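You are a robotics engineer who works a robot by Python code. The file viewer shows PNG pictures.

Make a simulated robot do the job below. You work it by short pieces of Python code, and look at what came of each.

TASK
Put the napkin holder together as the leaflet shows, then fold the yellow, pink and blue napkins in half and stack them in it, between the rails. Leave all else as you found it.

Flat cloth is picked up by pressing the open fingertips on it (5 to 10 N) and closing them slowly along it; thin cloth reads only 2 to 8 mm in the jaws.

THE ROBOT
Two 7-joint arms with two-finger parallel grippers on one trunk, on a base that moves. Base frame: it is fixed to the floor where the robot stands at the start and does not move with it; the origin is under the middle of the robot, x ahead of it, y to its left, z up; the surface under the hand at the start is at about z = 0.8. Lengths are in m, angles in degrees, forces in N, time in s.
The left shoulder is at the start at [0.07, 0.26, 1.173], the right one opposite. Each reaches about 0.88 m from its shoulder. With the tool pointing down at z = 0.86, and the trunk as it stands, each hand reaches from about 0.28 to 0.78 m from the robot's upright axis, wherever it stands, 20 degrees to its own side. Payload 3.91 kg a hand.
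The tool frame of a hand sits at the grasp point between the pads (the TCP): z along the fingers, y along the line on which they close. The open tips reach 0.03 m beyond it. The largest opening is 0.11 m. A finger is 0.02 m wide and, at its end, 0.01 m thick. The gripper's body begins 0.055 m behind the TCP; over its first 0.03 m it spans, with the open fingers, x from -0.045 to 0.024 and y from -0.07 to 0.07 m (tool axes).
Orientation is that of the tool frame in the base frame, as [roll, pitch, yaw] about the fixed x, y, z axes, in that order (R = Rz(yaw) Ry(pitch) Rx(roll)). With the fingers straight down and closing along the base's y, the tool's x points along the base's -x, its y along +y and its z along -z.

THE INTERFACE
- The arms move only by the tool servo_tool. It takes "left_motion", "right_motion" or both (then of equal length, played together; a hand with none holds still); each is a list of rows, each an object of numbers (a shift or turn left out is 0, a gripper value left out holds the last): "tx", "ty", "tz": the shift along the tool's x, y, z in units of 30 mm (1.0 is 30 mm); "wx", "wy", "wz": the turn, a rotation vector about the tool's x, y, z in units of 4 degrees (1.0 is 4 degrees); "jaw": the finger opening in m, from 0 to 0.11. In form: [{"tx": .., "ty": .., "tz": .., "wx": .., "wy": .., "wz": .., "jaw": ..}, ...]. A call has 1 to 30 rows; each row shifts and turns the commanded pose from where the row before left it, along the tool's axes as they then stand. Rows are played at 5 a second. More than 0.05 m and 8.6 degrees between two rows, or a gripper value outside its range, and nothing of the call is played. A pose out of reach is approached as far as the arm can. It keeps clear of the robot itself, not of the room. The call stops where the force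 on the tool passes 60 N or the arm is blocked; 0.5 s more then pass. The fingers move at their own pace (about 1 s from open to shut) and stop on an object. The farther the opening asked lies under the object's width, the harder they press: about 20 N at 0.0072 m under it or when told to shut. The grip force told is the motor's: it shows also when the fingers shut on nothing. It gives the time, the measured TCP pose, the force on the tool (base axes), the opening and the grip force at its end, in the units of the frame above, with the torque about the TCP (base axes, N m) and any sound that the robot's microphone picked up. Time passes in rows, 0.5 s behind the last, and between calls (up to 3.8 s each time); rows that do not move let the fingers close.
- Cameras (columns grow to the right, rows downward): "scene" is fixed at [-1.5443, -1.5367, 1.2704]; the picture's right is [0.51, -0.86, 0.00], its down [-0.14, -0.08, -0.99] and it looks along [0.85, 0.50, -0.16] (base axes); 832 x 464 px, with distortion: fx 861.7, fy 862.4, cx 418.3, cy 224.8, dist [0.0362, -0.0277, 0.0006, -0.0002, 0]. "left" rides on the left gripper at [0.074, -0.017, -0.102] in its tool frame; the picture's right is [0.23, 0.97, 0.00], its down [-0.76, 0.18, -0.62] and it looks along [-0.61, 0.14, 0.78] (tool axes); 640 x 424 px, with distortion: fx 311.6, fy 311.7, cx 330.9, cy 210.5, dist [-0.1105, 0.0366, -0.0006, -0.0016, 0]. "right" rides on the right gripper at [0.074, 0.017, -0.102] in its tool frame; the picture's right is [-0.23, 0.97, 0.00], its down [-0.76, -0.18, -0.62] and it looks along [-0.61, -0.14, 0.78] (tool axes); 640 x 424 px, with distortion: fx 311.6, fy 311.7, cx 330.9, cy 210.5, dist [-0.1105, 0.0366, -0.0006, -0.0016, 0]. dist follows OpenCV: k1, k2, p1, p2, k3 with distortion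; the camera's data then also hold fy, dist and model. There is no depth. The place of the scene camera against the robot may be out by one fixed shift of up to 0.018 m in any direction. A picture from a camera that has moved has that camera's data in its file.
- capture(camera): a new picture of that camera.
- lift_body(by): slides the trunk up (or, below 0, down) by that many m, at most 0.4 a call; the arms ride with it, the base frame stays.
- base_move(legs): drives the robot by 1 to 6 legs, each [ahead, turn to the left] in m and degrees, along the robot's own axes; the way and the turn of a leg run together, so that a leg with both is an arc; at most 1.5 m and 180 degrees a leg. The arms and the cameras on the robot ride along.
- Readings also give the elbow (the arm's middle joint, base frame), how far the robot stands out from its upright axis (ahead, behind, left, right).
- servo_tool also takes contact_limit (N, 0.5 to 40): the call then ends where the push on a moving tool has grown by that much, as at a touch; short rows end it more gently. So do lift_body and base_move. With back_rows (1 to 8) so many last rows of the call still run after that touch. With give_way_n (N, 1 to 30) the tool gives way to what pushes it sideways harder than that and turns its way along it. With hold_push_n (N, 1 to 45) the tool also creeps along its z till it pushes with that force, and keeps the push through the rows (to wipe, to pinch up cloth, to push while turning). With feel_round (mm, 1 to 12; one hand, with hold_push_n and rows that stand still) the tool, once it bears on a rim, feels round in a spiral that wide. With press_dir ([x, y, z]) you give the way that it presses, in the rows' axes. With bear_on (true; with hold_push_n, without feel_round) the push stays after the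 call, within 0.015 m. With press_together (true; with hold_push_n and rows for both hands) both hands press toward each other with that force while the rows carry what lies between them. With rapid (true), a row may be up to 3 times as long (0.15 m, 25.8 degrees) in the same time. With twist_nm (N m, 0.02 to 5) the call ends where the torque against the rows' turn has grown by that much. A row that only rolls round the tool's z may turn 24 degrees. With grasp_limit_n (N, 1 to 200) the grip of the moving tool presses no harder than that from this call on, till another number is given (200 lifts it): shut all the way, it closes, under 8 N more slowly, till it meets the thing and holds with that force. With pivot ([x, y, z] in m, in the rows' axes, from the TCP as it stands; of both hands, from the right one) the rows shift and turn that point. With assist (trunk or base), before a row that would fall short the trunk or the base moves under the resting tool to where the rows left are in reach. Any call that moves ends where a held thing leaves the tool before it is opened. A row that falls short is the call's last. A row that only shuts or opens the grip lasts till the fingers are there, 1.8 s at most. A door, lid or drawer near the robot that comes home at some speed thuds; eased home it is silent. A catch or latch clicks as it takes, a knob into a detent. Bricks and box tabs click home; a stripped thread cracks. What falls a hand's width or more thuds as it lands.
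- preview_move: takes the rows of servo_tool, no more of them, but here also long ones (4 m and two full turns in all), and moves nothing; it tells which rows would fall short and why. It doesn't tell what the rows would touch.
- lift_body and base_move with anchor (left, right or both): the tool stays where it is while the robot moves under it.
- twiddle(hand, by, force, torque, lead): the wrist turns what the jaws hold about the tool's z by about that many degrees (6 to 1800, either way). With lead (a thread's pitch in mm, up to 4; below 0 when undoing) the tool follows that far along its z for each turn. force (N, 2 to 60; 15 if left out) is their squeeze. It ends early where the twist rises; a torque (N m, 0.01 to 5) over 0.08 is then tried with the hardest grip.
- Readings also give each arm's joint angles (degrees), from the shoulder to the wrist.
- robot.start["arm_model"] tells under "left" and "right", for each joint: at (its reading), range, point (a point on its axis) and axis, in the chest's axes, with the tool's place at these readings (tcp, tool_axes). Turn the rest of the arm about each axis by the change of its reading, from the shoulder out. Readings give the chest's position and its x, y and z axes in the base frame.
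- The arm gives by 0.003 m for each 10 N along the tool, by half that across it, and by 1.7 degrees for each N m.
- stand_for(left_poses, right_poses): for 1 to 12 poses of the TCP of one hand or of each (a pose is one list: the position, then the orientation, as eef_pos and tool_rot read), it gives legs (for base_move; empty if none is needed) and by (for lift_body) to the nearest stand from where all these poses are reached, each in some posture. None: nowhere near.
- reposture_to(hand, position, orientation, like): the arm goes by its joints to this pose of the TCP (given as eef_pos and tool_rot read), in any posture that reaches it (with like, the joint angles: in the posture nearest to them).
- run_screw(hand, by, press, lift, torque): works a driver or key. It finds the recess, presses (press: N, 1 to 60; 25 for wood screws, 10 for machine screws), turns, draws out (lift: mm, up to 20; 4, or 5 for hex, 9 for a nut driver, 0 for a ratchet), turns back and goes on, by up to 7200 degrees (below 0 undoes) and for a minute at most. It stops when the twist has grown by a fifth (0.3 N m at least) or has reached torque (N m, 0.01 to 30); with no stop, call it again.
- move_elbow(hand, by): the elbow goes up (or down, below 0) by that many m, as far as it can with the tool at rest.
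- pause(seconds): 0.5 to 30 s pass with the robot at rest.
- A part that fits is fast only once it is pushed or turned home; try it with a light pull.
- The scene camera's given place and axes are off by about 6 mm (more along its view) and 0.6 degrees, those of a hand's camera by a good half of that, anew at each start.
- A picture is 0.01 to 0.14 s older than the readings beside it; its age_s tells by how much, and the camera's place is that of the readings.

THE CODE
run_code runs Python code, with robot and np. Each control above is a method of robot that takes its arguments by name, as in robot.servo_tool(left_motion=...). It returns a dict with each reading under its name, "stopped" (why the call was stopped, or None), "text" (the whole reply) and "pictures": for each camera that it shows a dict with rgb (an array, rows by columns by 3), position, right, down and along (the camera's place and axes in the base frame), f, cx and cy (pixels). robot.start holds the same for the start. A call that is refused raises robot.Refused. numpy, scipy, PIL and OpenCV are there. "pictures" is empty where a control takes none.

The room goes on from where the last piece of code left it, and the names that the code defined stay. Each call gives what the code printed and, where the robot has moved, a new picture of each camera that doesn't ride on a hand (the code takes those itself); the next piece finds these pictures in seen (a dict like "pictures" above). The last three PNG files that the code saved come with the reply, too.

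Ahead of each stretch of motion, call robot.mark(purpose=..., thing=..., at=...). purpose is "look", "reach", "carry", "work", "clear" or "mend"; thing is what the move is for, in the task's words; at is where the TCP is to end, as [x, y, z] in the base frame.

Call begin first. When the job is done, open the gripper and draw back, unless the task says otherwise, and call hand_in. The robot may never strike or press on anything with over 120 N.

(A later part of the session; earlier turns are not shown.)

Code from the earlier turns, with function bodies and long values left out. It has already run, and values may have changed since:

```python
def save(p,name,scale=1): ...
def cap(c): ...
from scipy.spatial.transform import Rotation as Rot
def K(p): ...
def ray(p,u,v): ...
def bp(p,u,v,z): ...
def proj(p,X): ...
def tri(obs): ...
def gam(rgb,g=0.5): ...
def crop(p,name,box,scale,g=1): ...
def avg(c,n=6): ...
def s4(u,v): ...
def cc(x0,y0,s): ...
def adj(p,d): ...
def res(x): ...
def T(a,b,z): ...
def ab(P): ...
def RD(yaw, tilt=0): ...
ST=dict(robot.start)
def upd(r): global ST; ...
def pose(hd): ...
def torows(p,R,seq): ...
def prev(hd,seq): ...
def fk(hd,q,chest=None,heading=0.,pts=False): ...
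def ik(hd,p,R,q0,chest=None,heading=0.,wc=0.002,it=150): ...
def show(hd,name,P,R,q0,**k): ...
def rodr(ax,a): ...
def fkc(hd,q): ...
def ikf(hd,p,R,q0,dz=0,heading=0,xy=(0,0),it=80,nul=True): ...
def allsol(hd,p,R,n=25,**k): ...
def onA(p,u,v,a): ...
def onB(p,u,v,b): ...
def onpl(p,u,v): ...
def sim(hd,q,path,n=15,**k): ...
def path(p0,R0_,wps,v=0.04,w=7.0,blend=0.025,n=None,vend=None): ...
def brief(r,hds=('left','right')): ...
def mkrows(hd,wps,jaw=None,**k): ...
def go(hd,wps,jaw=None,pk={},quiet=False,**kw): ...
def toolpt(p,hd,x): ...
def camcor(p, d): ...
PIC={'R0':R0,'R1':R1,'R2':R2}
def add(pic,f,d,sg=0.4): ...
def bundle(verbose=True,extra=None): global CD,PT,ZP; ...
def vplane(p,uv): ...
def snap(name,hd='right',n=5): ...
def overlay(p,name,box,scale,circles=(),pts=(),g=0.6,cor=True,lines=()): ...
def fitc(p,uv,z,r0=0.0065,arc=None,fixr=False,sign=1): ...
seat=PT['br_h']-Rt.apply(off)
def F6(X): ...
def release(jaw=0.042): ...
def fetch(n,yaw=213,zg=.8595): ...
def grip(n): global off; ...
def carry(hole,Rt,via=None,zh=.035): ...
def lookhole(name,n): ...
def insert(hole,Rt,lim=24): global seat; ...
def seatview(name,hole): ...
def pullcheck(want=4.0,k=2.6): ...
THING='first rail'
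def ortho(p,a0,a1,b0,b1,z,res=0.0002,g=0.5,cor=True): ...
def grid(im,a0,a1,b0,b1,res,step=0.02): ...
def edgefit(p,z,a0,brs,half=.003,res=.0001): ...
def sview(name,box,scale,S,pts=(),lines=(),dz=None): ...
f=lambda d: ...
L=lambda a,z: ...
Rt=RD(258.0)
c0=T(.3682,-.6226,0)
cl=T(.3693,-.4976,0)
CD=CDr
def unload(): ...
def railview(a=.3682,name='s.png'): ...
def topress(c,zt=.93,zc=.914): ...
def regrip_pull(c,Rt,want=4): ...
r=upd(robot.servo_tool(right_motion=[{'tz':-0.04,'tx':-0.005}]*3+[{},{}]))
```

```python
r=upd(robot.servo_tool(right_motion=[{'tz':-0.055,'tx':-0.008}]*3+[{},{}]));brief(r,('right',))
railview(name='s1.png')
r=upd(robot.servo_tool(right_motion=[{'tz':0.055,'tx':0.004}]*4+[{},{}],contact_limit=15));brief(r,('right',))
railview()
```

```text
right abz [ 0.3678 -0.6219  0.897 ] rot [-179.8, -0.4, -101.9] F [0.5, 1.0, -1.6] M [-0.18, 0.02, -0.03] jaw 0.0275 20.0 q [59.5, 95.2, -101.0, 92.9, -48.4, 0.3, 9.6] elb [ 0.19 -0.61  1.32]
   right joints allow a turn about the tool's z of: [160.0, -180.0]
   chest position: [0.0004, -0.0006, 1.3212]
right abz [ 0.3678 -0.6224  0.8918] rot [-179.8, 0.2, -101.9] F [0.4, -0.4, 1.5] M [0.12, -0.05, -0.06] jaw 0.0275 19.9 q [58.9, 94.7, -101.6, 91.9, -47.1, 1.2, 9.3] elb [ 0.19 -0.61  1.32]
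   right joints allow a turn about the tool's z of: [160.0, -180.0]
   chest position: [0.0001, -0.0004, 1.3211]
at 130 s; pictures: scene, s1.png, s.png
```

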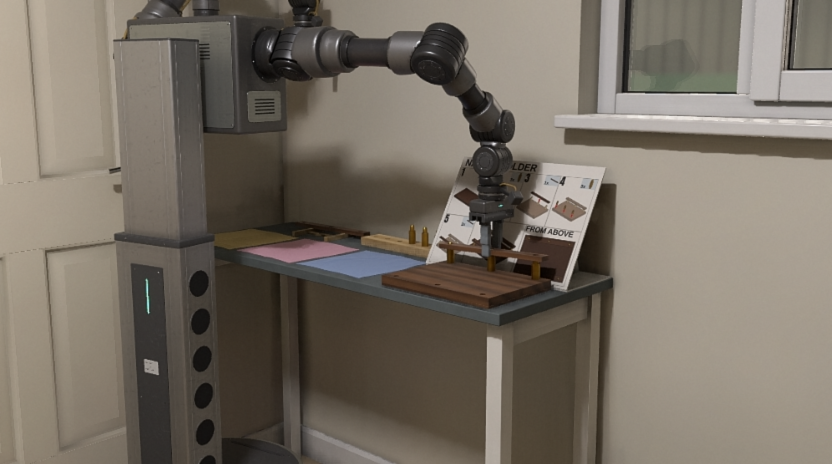

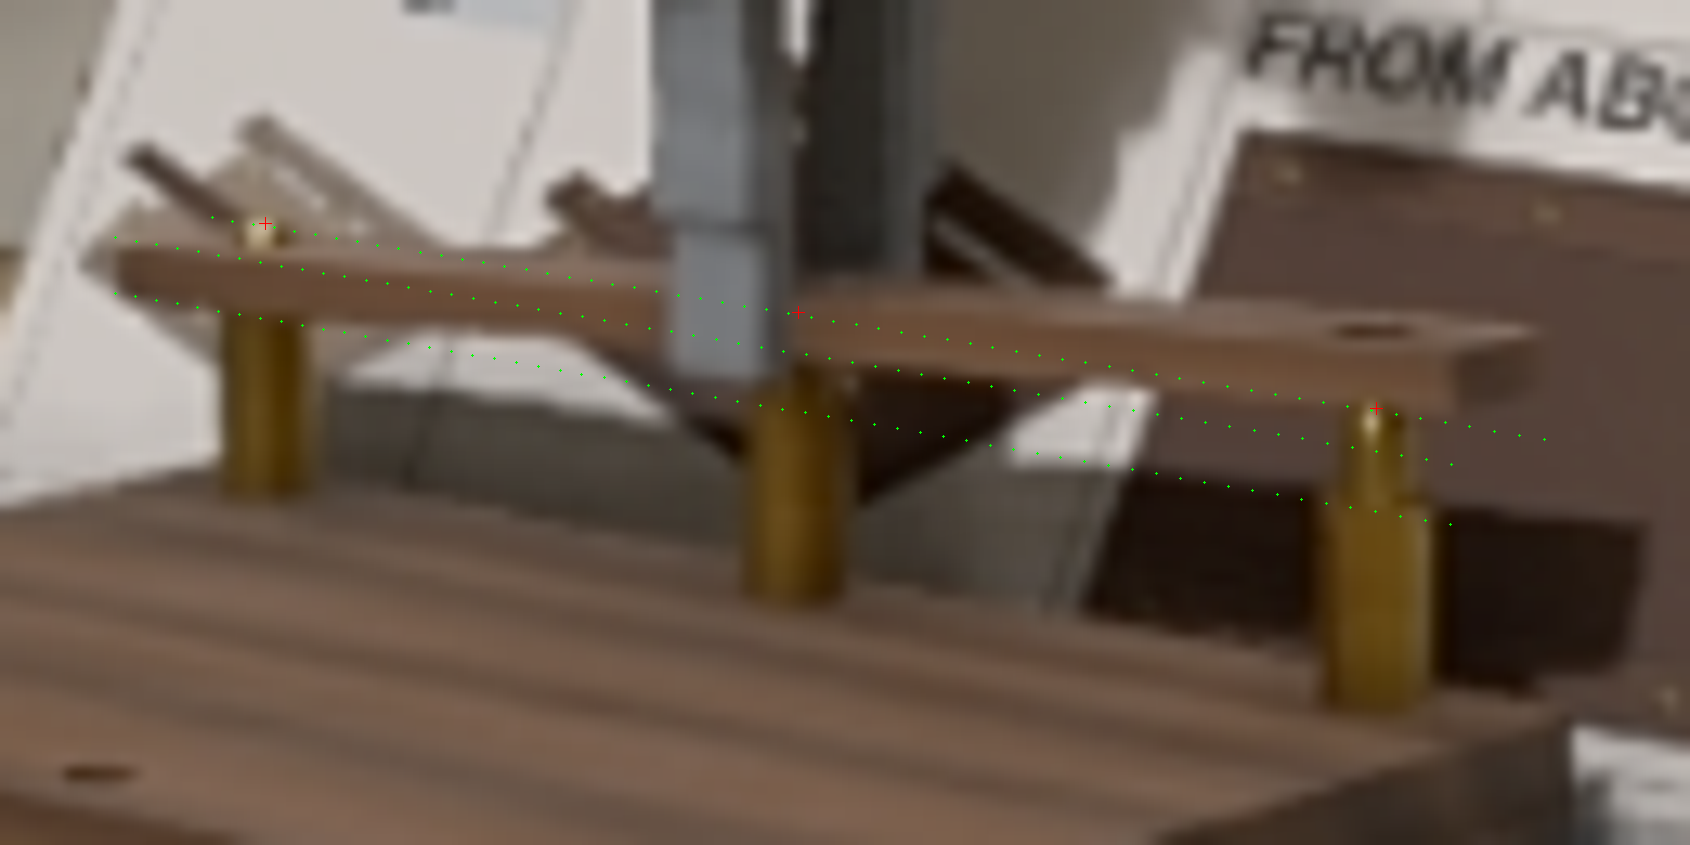

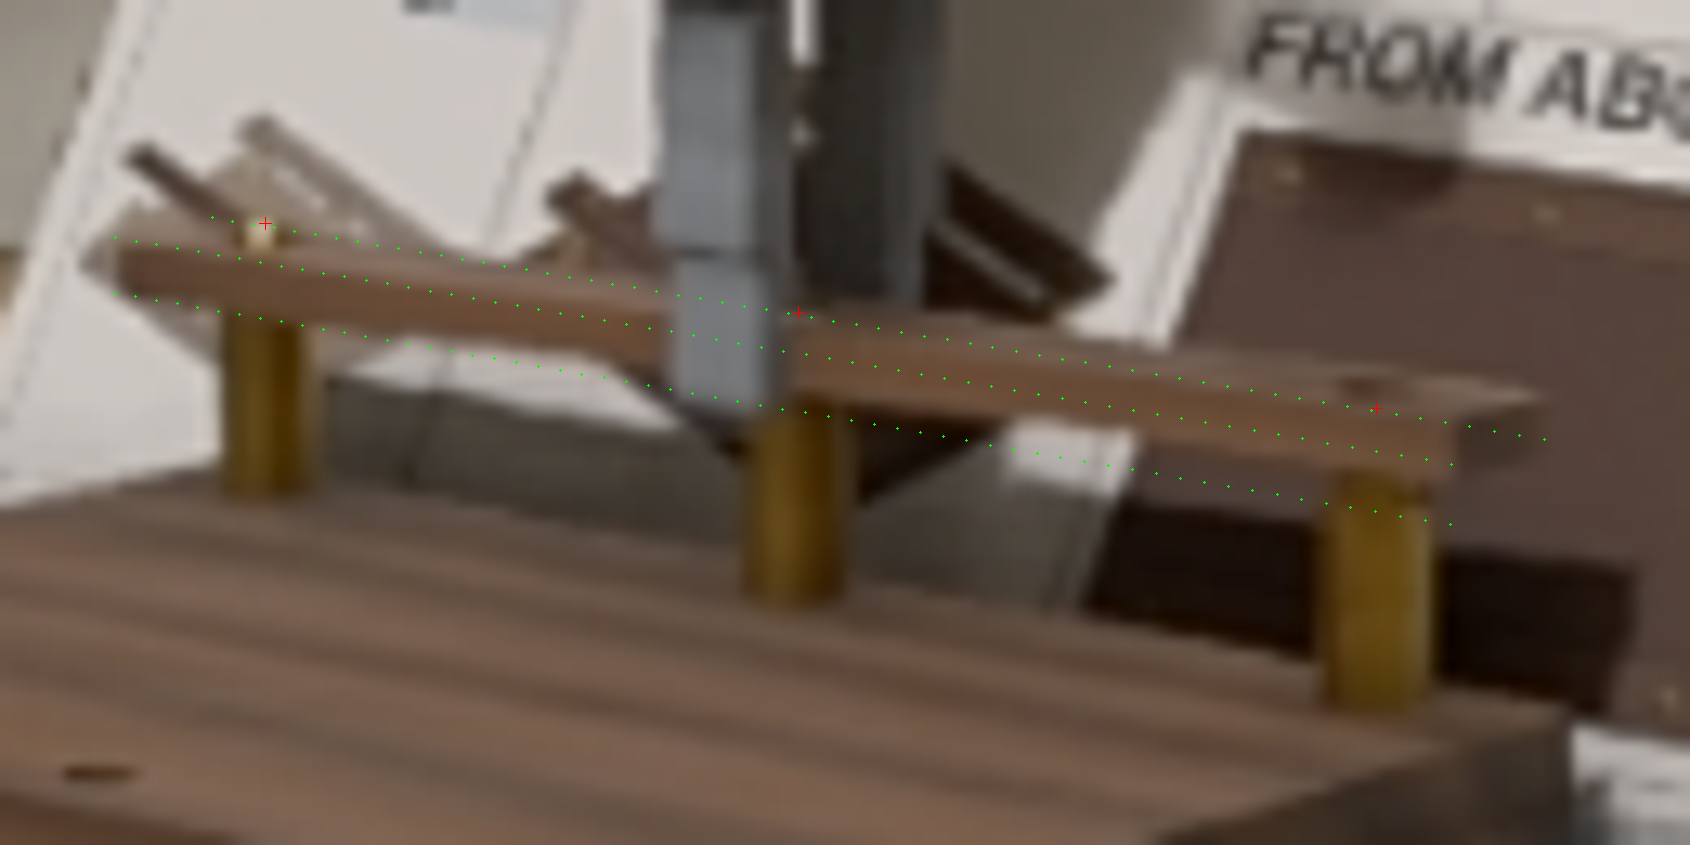

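```python
robot.mark(purpose='work',thing=THING,at=list(cl+[0,0,.902]))
r=upd(robot.servo_tool(right_motion=[{'tz':0.075}]*4,contact_limit=14));brief(r,('right',))
d=max(unload(),0)
r=upd(robot.servo_tool(right_motion=[{'tz':-d/.03},{'jaw':0.038}]))
topress(cl,zt=.924,zc=.906)
r=upd(robot.servo_tool(right_motion=[{}]*10,hold_push_n=40));brief(r,('right',))
railview()
```

```text
right abz [ 0.3677 -0.6231  0.8875] rot [-179.7, -0.3, -102.0] F [-0.7, -4.0, 14.2] M [-0.08, 0.04, -0.02] jaw 0.0275 20.0 q [58.3, 94.1, -102.1, 91.2, -46.0, 1.0, 9.4] elb [ 0.2  -0.61  1.31]
   right joints allow a turn about the tool's z of: [160.0, -180.0]
   chest position: [-0.0006, 0.0009, 1.3214]
right abz [ 0.3691 -0.4981  0.9053] rot [-179.9, -0.1, -102.0] F [0.3, 0.1, 0.6] M [-0.02, 0.04, 0.01] jaw 0.0156 0.1 q [57.9, 91.3, -95.0, 114.0, -55.1, -13.6, 30.4] elb [ 0.21 -0.61  1.31]
   right joints allow a turn about the tool's z of: [140.0, -200.0]
   chest position: [0.0001, -0.0002, 1.3211]
right abz [ 0.3692 -0.4978  0.9017] rot [-179.7, -0.2, -102.0] F [-0.2, -4.3, 37.4] M [0.05, 0.15, 0.05] jaw 0.0156 0.0 q [57.0, 90.8, -95.1, 112.8, -53.9, -13.6, 29.6] elb [ 0.22 -0.61  1.3 ]
   right joints allow a turn about the tool's z of: [140.0, -200.0]
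   chest position: [-0.002, 0.0037, 1.3212]
at 137 s; pictures: scene, s.png
```

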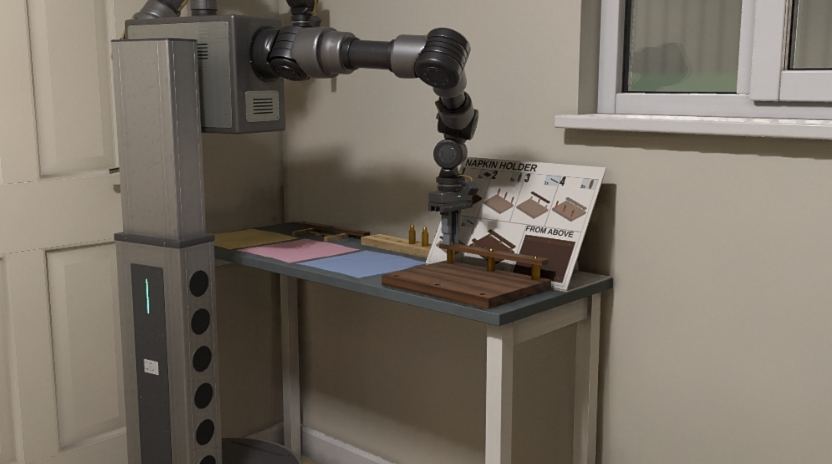

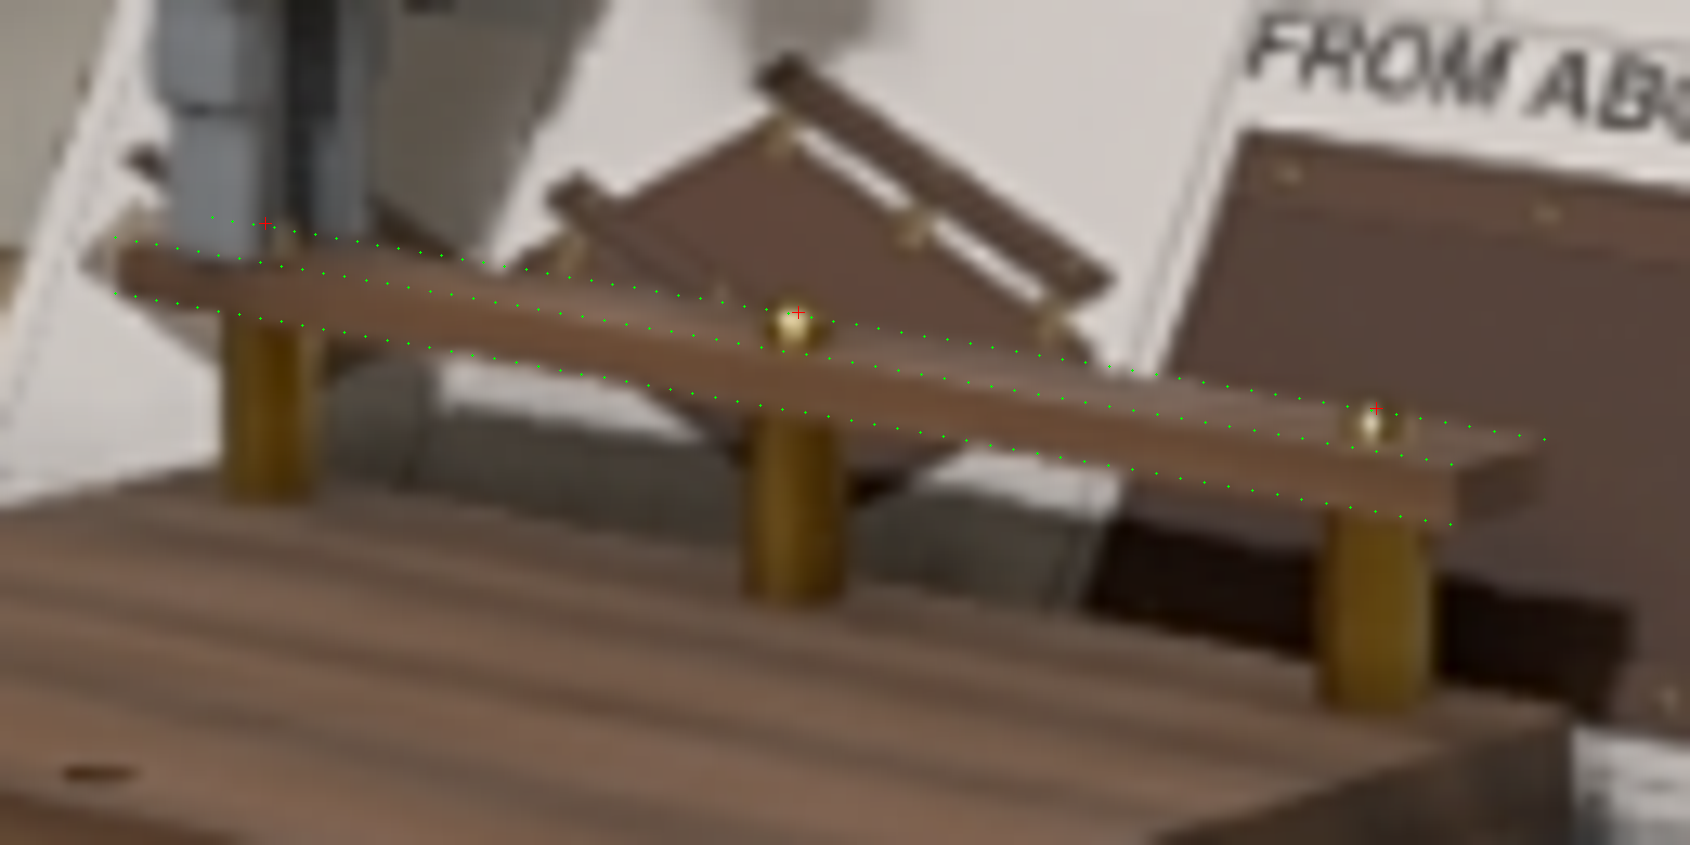

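```python
THING='fourth post'
def fetch(n,yaw=213,zg=.8595,via=None,ymid=None):
    p,R=pose('right');p0=p-[0,0,max(unload()-.0002,0)];g=PT[n+'_s']*[1,1,0]+[0,0,zg];a=ab(p)
    robot.mark(purpose='reach',thing=THING,at=list(g))
    Rg=RD(yaw);mid=R*Rot.from_rotvec((R.inv()*Rg).as_rotvec()*.6)
    wps=[(p*[1,1,0]+[0,0,.945],R),(T(.385,-.34,.95) if via is None else via,mid),(g+[0,0,.085],Rg),(g,Rg)]
    t=prev('right',wps);print(t)
    if 'every row' not in t: return
    seq=path(p0,R,wps,blend=0.03)
    r=upd(robot.servo_tool(right_motion=torows(p0,R,[(q,Q,.042 if i>2 else None) for i,(q,Q) in enumerate(seq)])));brief(r,('right',));return r
r=fetch('D')
p=snap('R29');overlay(p,'r.png',(150,60,500,330),4,[(PT[n+k],rad) for n in 'DE' for k,rad in(('_s',.009),('_b',.009),('_t',.0038))])
for n,b in dict(fl=-.496,fm=-.621,fr=-.746).items(): PT[n+'_h']=T(.177+(b+.621)*.008,b,ZP['h'])
for yaw in (168.5,200):
  print(prev('right',[(T(.5,-.25,.945),RD(213)),(T(.36,-.38,.95),RD(195)),(T(.177,-.746,.945),RD(yaw)),(T(.177,-.746,.86),RD(yaw))]))
```

```text
every row is in reach
right abz [ 0.5035 -0.2492  0.8592] rot [180.0, -0.1, -146.8] F [0.1, 0.3, 0.4] M [-0.04, 0.01, 0.0] jaw 0.0415 0.0 q [73.6, 47.6, -107.4, 101.5, -62.9, -16.5, 108.5] elb [ 0.43 -0.44  1.23]
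   right joints allow a turn about the tool's z of: [60.0, -290.0]
   chest position: [0.0002, -0.0002, 1.3214]
every row is in reach
every row is in reach
at 140 s; pictures: scene, r.png
```

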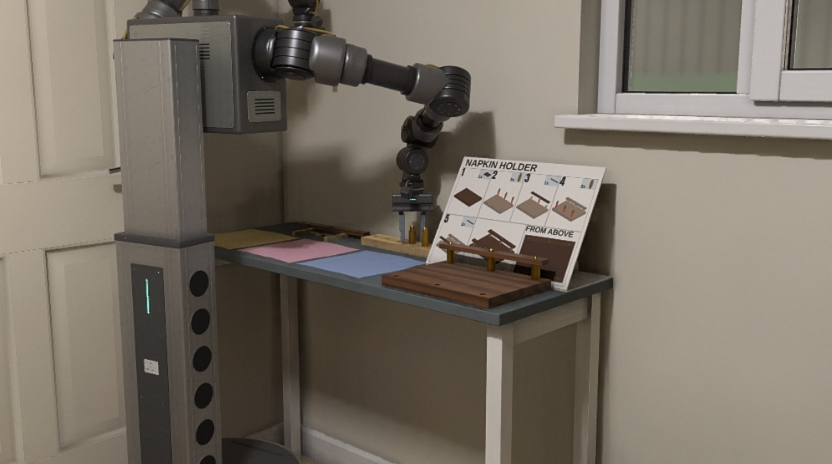

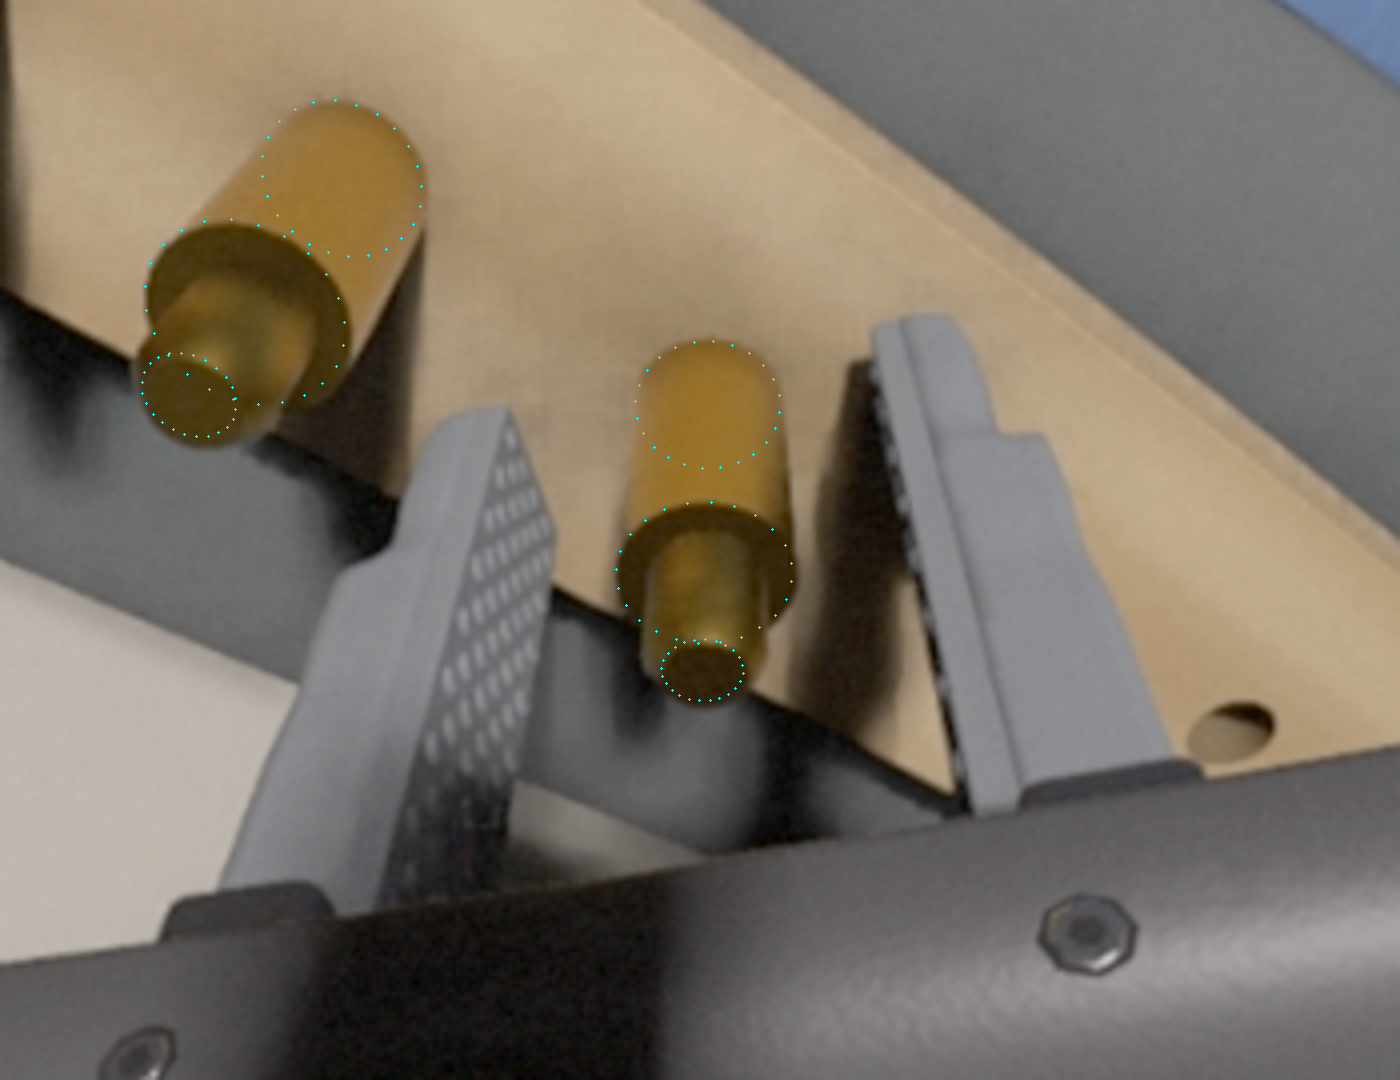

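```python
if grip('D'):
    r=carry(PT['fr_h'],RD(168.5),via=T(.385,-.33,.95));Hh=lookhole('R30','fr')
    p=PIC['R30'];P,rad,px=fitc(p,proj(camcor(p,CD),PT['fm_h'])[0],ZP['h'],r0=.0062);print('fm',ab(P).round(4),rad);FM=P
    overlay(p,'r2.png',(0,0,640,330),2.5,[(Hh,.0062),(P,.0062)])
```

```text
right abz [ 0.5039 -0.2496  0.8592] rot [180.0, -0.1, -146.8] F [0.0, 0.4, 0.7] M [-0.03, 0.03, 0.0] jaw 0.0184 20.0 q [73.6, 47.6, -107.4, 101.4, -62.9, -16.4, 108.4] elb [ 0.43 -0.44  1.23]
   right joints allow a turn about the tool's z of: [60.0, -290.0]
   chest position: [0.0002, -0.0002, 1.3214]
off [0.     0.0003 0.0378]
every row is in reach
right abz [ 0.1745 -0.7459  0.8957] rot [179.9, -0.1, 168.5] F [0.3, 0.5, -0.6] M [-0.05, 0.03, 0.0] jaw 0.0184 20.1 q [85.5, 116.2, -129.7, 78.3, -47.3, 10.1, 66.8] elb [ 0.05 -0.61  1.31]
   right joints allow a turn about the tool's z of: [120.0, -270.0]
   chest position: [0.0001, -0.0004, 1.3206]
fr seen [ 0.1792 -0.7455  0.8238] model [ 0.176  -0.746   0.8238]
fm [ 0.1803 -0.6206  0.8238] 0.006119747231619519
at 146 s; pictures: scene, r.png, r2.png
```

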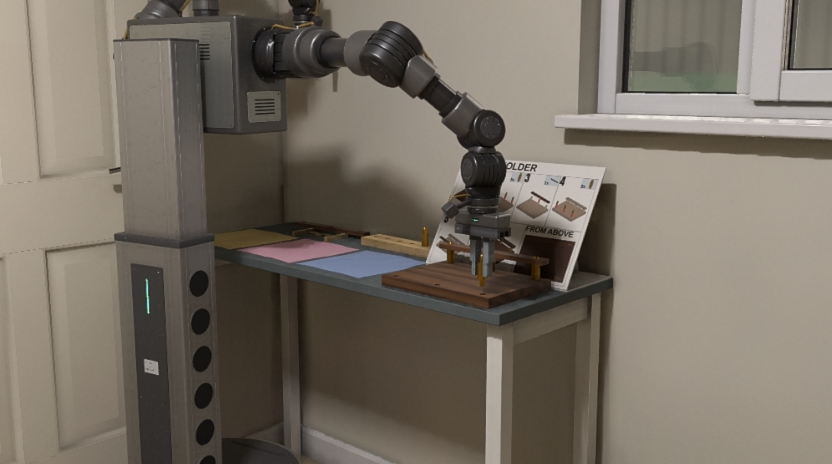

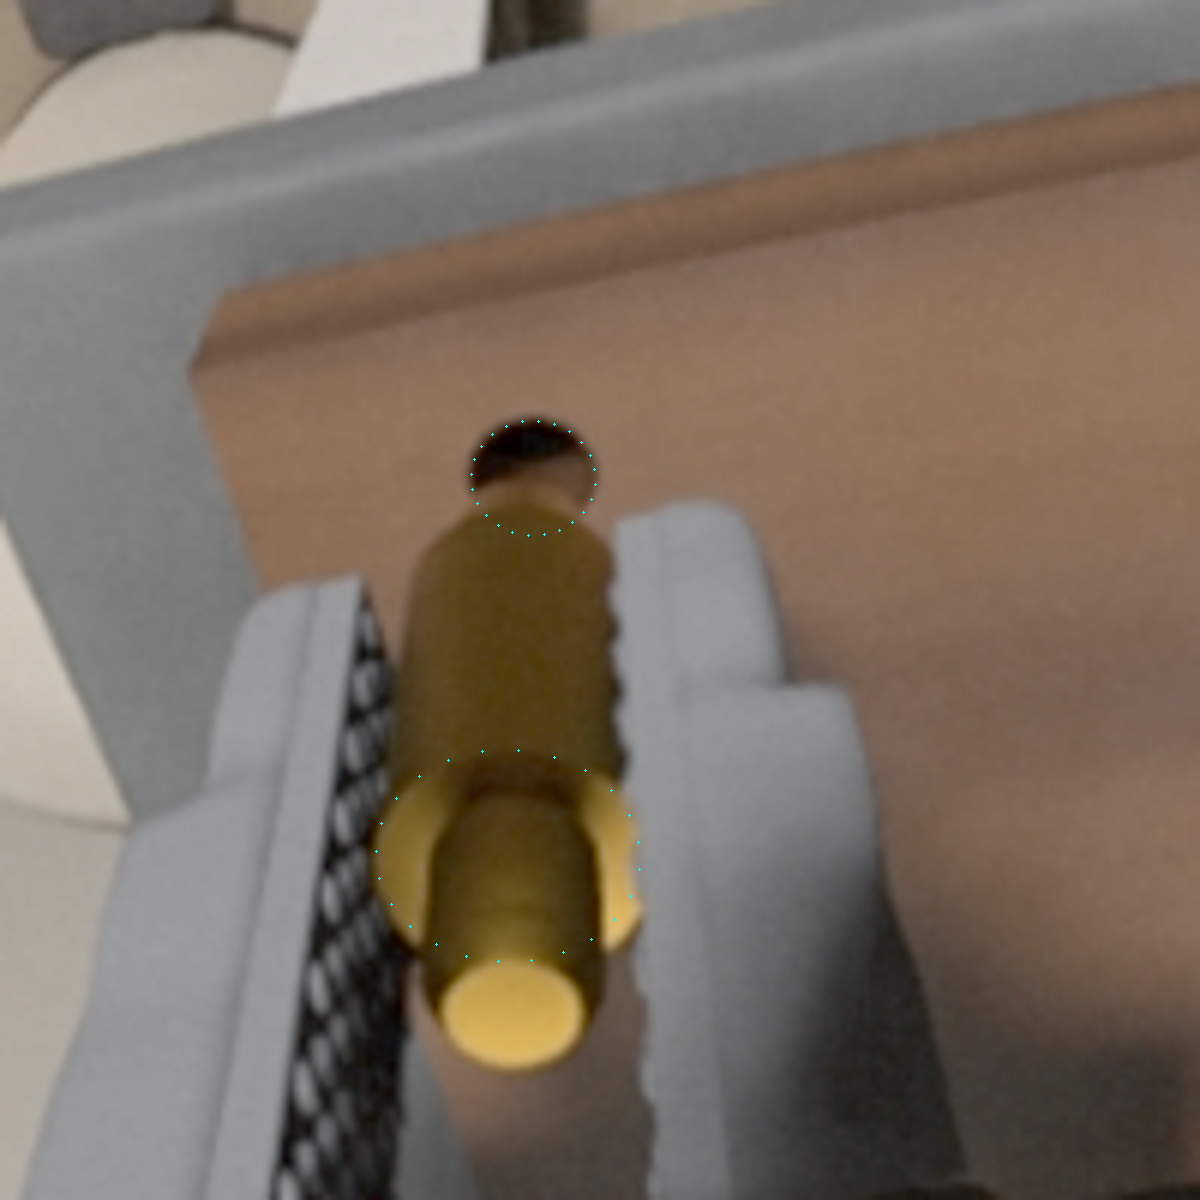

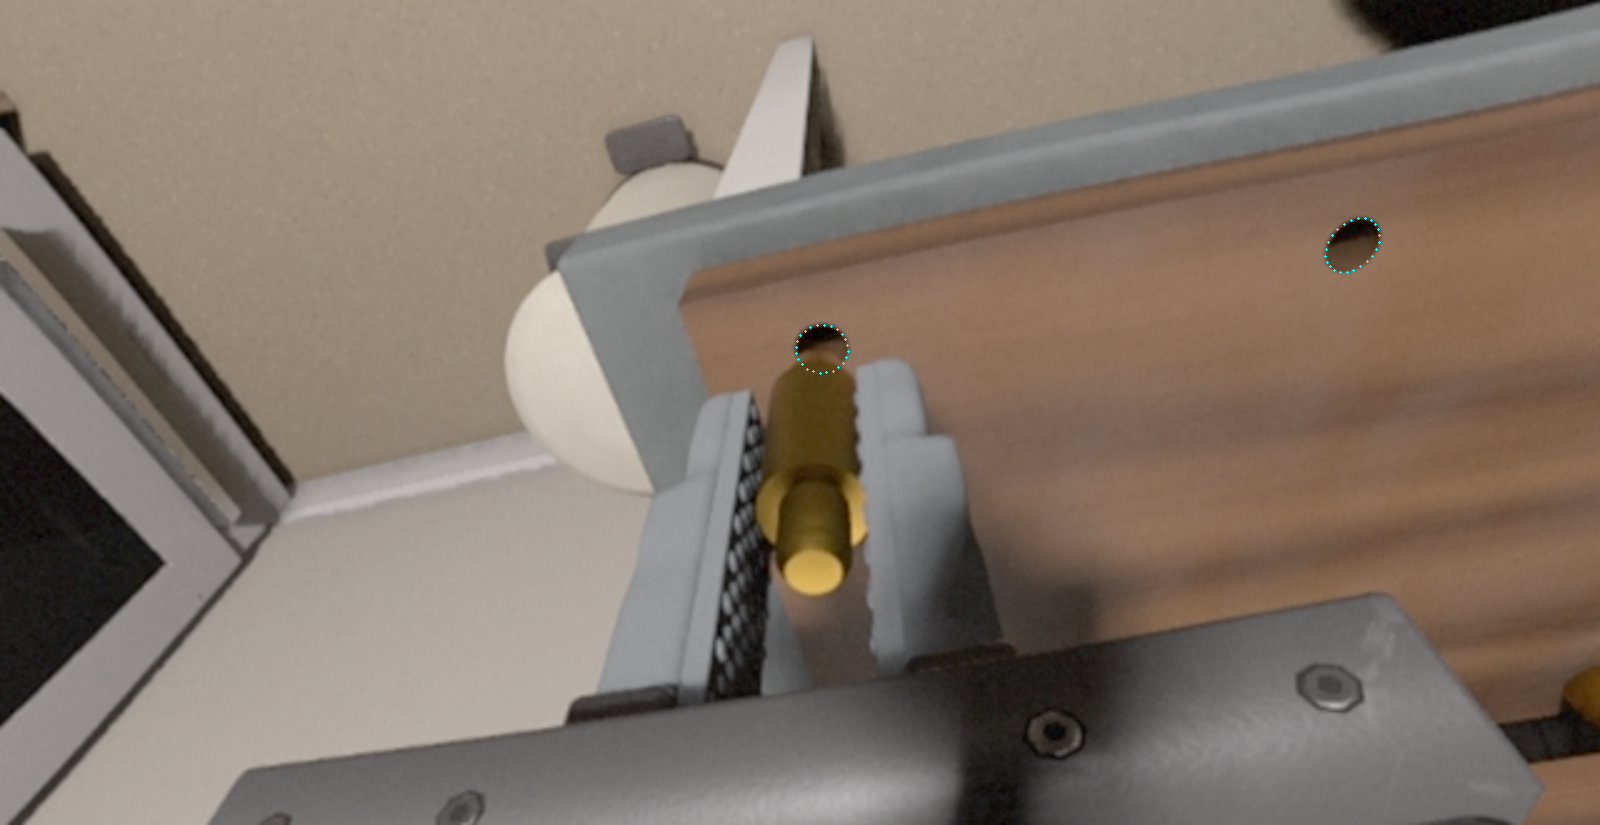

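```python
PT['fr_h']=T(.1789,-.7456,ZP['h']);PT['fm_h']=T(.1799,-.6206,ZP['h']);PT['fl_h']=T(.1809,-.4956,ZP['h'])
r=insert(PT['fr_h'],RD(168.5));seatview('R31',PT['fr_h'])
ok=False
if pose('right')[0][2]<seat[2]+.0005: ok=pullcheck(3.5);print(ok)
```

```text
seat [ 0.1789 -0.7459  0.8616]
right abz [ 0.1786 -0.7455  0.857 ] rot [-179.8, 0.1, 168.2] F [-0.4, -2.2, 19.1] M [0.05, 0.06, -0.01] jaw 0.0187 19.4 q [94.3, 112.9, -143.3, 73.2, -41.4, 11.1, 67.9] elb [ 0.07 -0.62  1.29]
   right joints allow a turn about the tool's z of: [140.0, -240.0]
   chest position: [-0.0002, 0.0023, 1.3206]
right abz [ 0.1786 -0.7457  0.8571] rot [180.0, 0.0, 168.3] F [0.2, 2.1, -4.9] M [-0.04, 0.05, 0.03] jaw 0.0184 19.8 q [93.4, 113.2, -142.3, 73.9, -41.7, 10.8, 67.9] elb [ 0.06 -0.62  1.29]
   right joints allow a turn about the tool's z of: [130.0, -270.0]
   chest position: [0.0001, -0.0008, 1.3204]
rise 0.0001
True
at 150 s; pictures: scene, r.png
```

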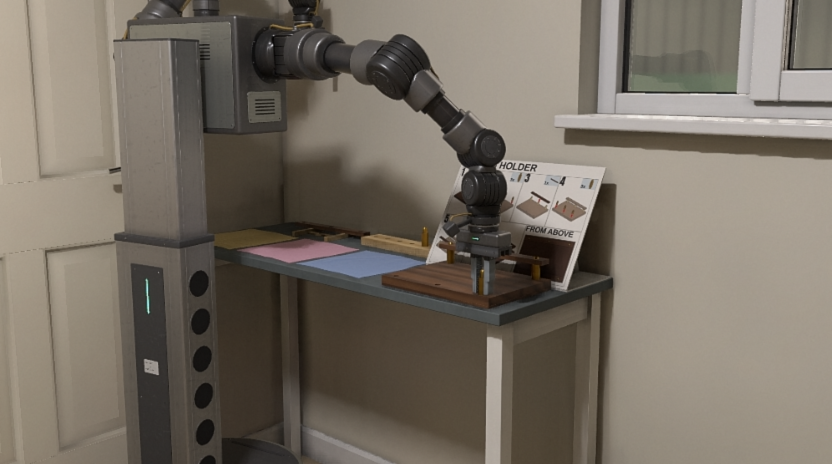

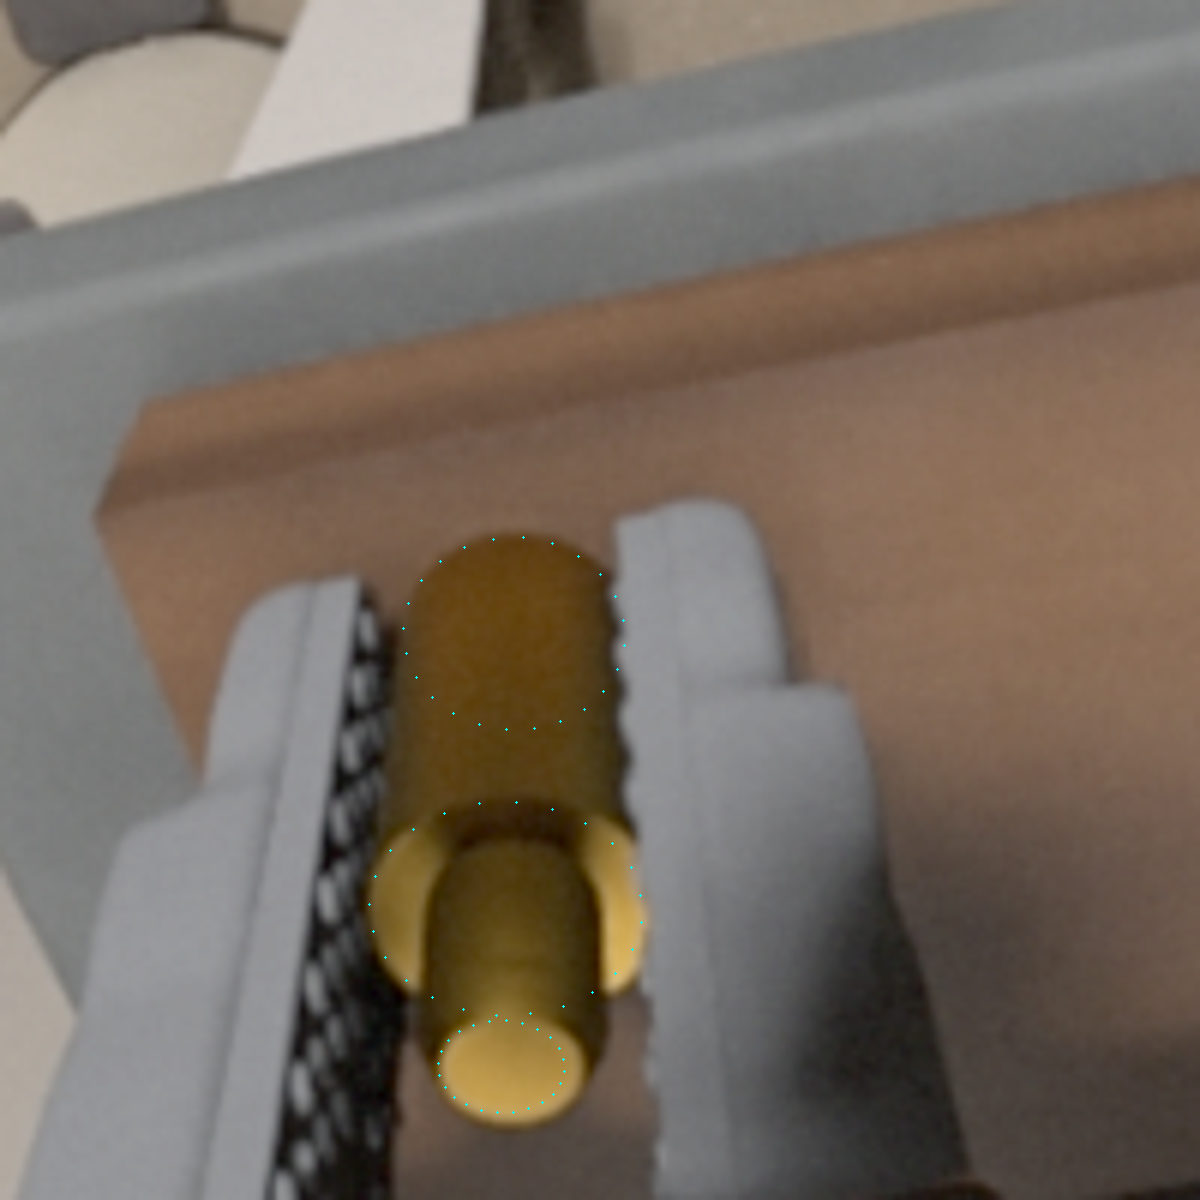

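```python
release();THING='fifth post'
r=fetch('E',via=T(.385,-.315,.95))
p=snap('R32');overlay(p,'r.png',(0,0,640,330),2.5,[(PT[n+k],rad) for n in 'EF' for k,rad in(('_s',.009),('_b',.009),('_t',.0038))],lines=[(T(.402,-.393,.802),T(.547,-.396,1.065))])
```

```text
every row is in reach
right abz [ 0.4997 -0.2989  0.8609] rot [-179.8, -0.1, -147.0] F [0.3, 0.3, 0.2] M [-0.03, 0.04, 0.0] jaw 0.0425 0.0 q [72.7, 54.5, -106.5, 101.9, -61.9, -16.0, 102.0] elb [ 0.4  -0.48  1.24]
   right joints allow a turn about the tool's z of: [70.0, -280.0]
   chest position: [-0.0, -0.0003, 1.3208]
at 156 s; pictures: scene, r.png
```

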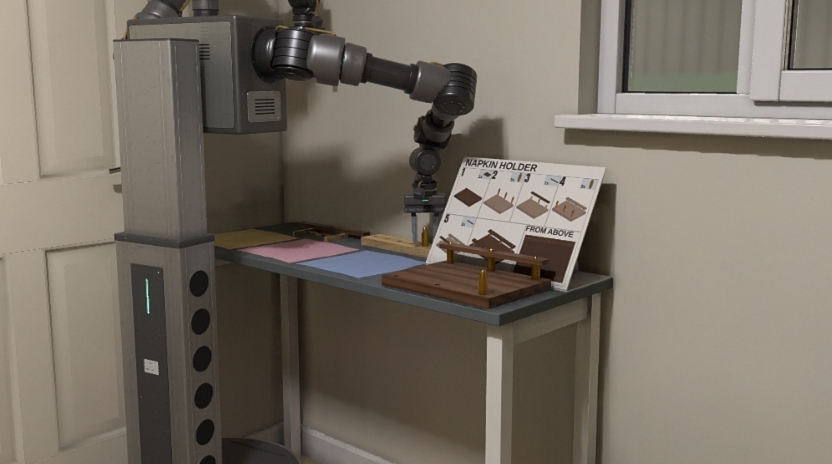

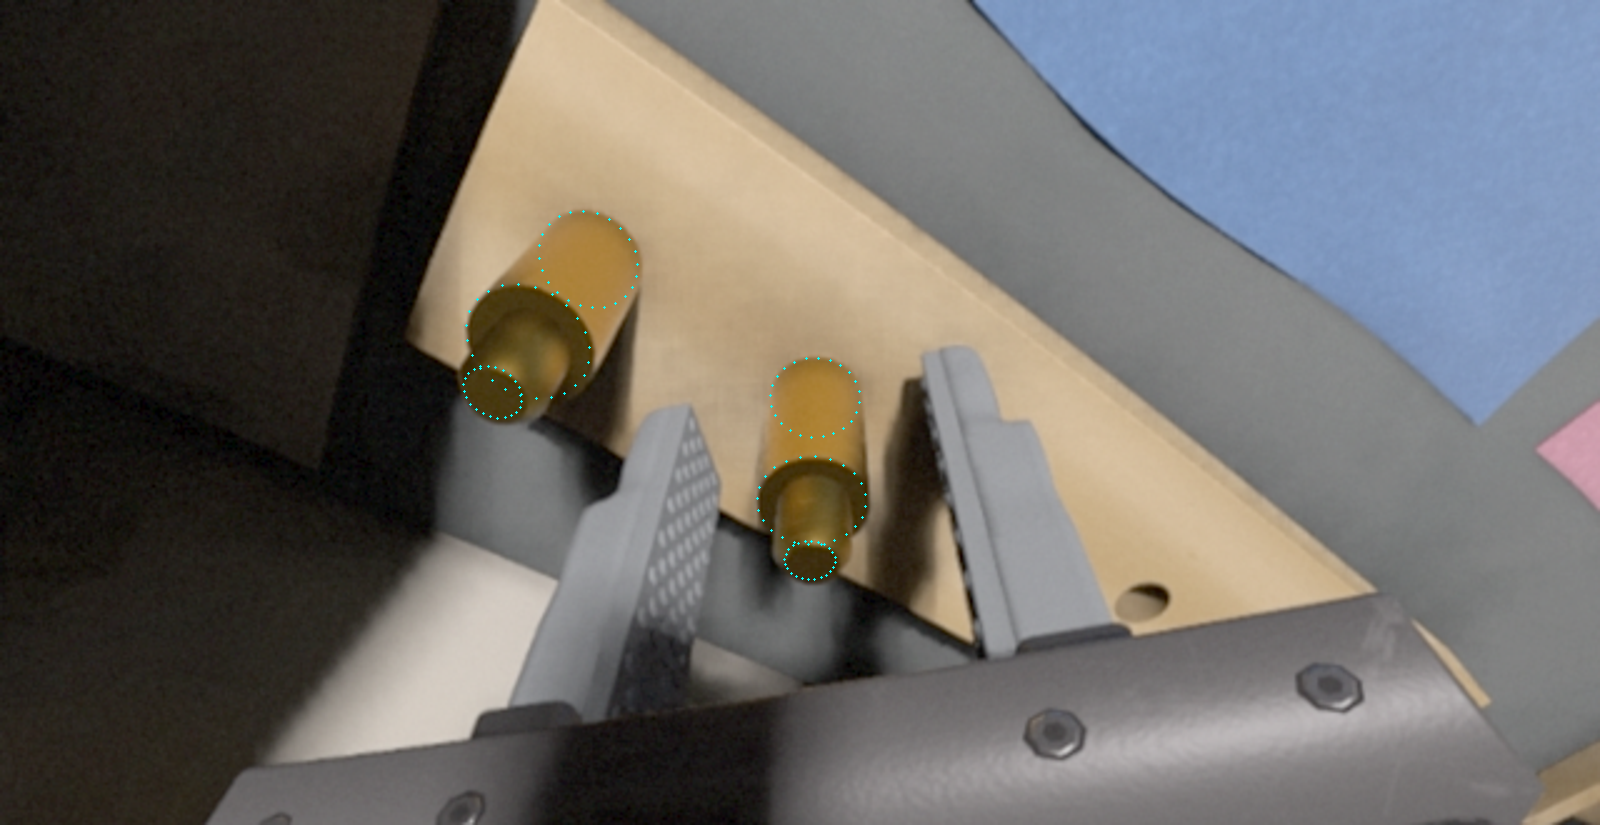

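```python
if grip('E'):
    r=carry(PT['fm_h'],RD(190),via=T(.385,-.325,.95));Hh=lookhole('R33','fm') if r else None
q=np.array(ST['right_joint angles']);p,R=pose('right')
gF=PT['F_s']*[1,1,0]+[0,0,.856]
for yaw,tl in ((258.5,-35),(268,-35),(438.5,14)):
    print(yaw,tl);Rg=RD(yaw,tl)
    q2=sim('right',q,[(p,R),(T(.36,-.36,.95),RD((190+yaw)/2,tl*.6)),(gF+T(0,.04,.08),Rg),(gF,Rg)],dz=.15)
    for y2 in ((168.5,200) if yaw<300 else (340,)):
        sim('right',q2,[(gF,Rg),(T(.38,-.33,.95),Rg),(T(.181,-.496,.94),RD(y2,tl)),(T(.181,-.496,.86),RD(y2,tl))],dz=.15)
```

```text
right abz [ 0.5001 -0.299   0.8607] rot [-179.9, -0.1, -147.0] F [0.0, 0.4, 0.9] M [-0.04, 0.04, 0.0] jaw 0.0184 20.1 q [72.7, 54.5, -106.4, 101.8, -61.8, -15.9, 101.9] elb [ 0.4  -0.48  1.24]
   right joints allow a turn about the tool's z of: [70.0, -280.0]
   chest position: [0.0001, -0.0001, 1.3208]
off [0.0004 0.0003 0.0393]
every row is in reach
right abz [ 0.1795 -0.6208  0.898 ] rot [-179.8, -0.1, -169.8] F [0.4, 0.4, -0.9] M [-0.05, 0.04, 0.0] jaw 0.0184 19.6 q [81.3, 122.0, -126.2, 108.8, -46.8, -8.6, 61.8] elb [ 0.01 -0.6   1.33]
   right joints allow a turn about the tool's z of: [120.0, -240.0]
   chest position: [0.0001, -0.0003, 1.3173]
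fm seen [ 0.1807 -0.6203  0.8238] model [ 0.1799 -0.6206  0.8238]
258.5 -35
  [ 0.36 -0.36  0.95] [  88.   57. -121.  131.  -84.  -12.  121.] 0.0 0 elbow [ 0.4  -0.49  1.3 ]
  [ 0.5  -0.31  0.94] [  91.   28. -133.  106.  -84.  -11.   91.] 0.0 0 elbow [ 0.49 -0.33  1.31]
  [ 0.5  -0.35  0.86] [  82.   30. -137.   94.  -75.  -18.   83.] 0.0 9 elbow [ 0.48 -0.34  1.25]
  [ 0.38 -0.33  0.95] [  92.   28. -140.  133.  -84.  -16.  119.] 0.0 0 elbow [ 0.49 -0.33  1.31]
  [ 0.18 -0.5   0.94] [ 104.   95. -144.  122.  -84.   -1.  128.] 0.0 0 elbow [ 0.18 -0.61  1.29]
  [ 0.18 -0.5   0.86] [  81.   80. -147.  111.  -56.   -1.  126.] 0.0 0 elbow [ 0.27 -0.59  1.28]
  [ 0.38 -0.33  0.95] [  92.   28. -140.  133.  -84.  -16.  119.] 0.0 0 elbow [ 0.49 -0.33  1.31]
  [ 0.18 -0.5   0.94] [  95.   82. -147.  133.  -81.  -17.  122.] 0.0 0 elbow [ 0.26 -0.59  1.3 ]
  [ 0.18 -0.5   0.86] [  76.   71. -147.  120.  -61.  -20.  117.] 0.0 0 elbow [ 0.32 -0.56  1.26]
268 -35
  [ 0.36 -0.36  0.95] [  88.   56. -123.  132.  -84.  -14.  119.] 0.0 0 elbow [ 0.41 -0.49  1.3 ]
  [ 0.5  -0.31  0.94] [  92.   28. -134.  110.  -84.  -17.   87.] 0.0 0 elbow [ 0.49 -0.33  1.31]
  [ 0.5  -0.35  0.86] [  82.   31. -137.   98.  -75.  -24.   78.] 0.0 9 elbow [ 0.48 -0.35  1.25]
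  [ 0.38 -0.33  0.95] [  91.   24. -144.  136.  -84.  -22.  118.] 0.0 0 elbow [ 0.49 -0.3   1.31]
  [ 0.18 -0.5   0.94] [ 104.   95. -144.  122.  -84.   -1.  128.] 0.0 0 elbow [ 0.18 -0.61  1.29]
  [ 0.18 -0.5   0.86] [  81.   80. -147.  111.  -56.   -1.  126.] 0.0 0 elbow [ 0.27 -0.59  1.28]
  [ 0.38 -0.33  0.95] [  91.   24. -144.  136.  -84.  -22.  118.] 0.0 0 elbow [ 0.49 -0.3   1.31]
  [ 0.18 -0.5   0.94] [  95.   82. -147.  133.  -81.  -17.  122.] 0.0 0 elbow [ 0.26 -0.59  1.3 ]
  [ 0.18 -0.5   0.86] [  76.   71. -147.  120.  -61.  -20.  117.] 0.0 0 elbow [ 0.32 -0.56  1.26]
438.5 14
  [ 0.36 -0.36  0.95] [  83.   78. -111.  130.  -68.  -10.    5.] 0.0 14 elbow [ 0.3  -0.58  1.3 ]
  [ 0.5  -0.31  0.94] [  88.   48. -116.  111.  -78.  -15. -105.] 0.0 6 elbow [ 0.44 -0.45  1.3 ]
  [ 0.5  -0.35  0.86] [  78.   50. -118.  100.  -66.  -20. -118.] 0.0 18 elbow [ 0.42 -0.46  1.25]
  [ 0.38 -0.33  0.95] [  87.   54. -120.  136.  -83.  -23.  -85.] 0.0 1 elbow [ 0.41 -0.48  1.3 ]
  [ 0.18 -0.5   0.94] [  85.  112. -123.  131.  -72.  -14.  -53.] 0.0 12 elbow [ 0.08 -0.62  1.32]
  [ 0.18 -0.5   0.86] [  88.  100. -147.  120.  -48.  -18.  -59.] 0.0 0 elbow [ 0.15 -0.62  1.3 ]
at 161 s; pictures: scene, r.png
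```

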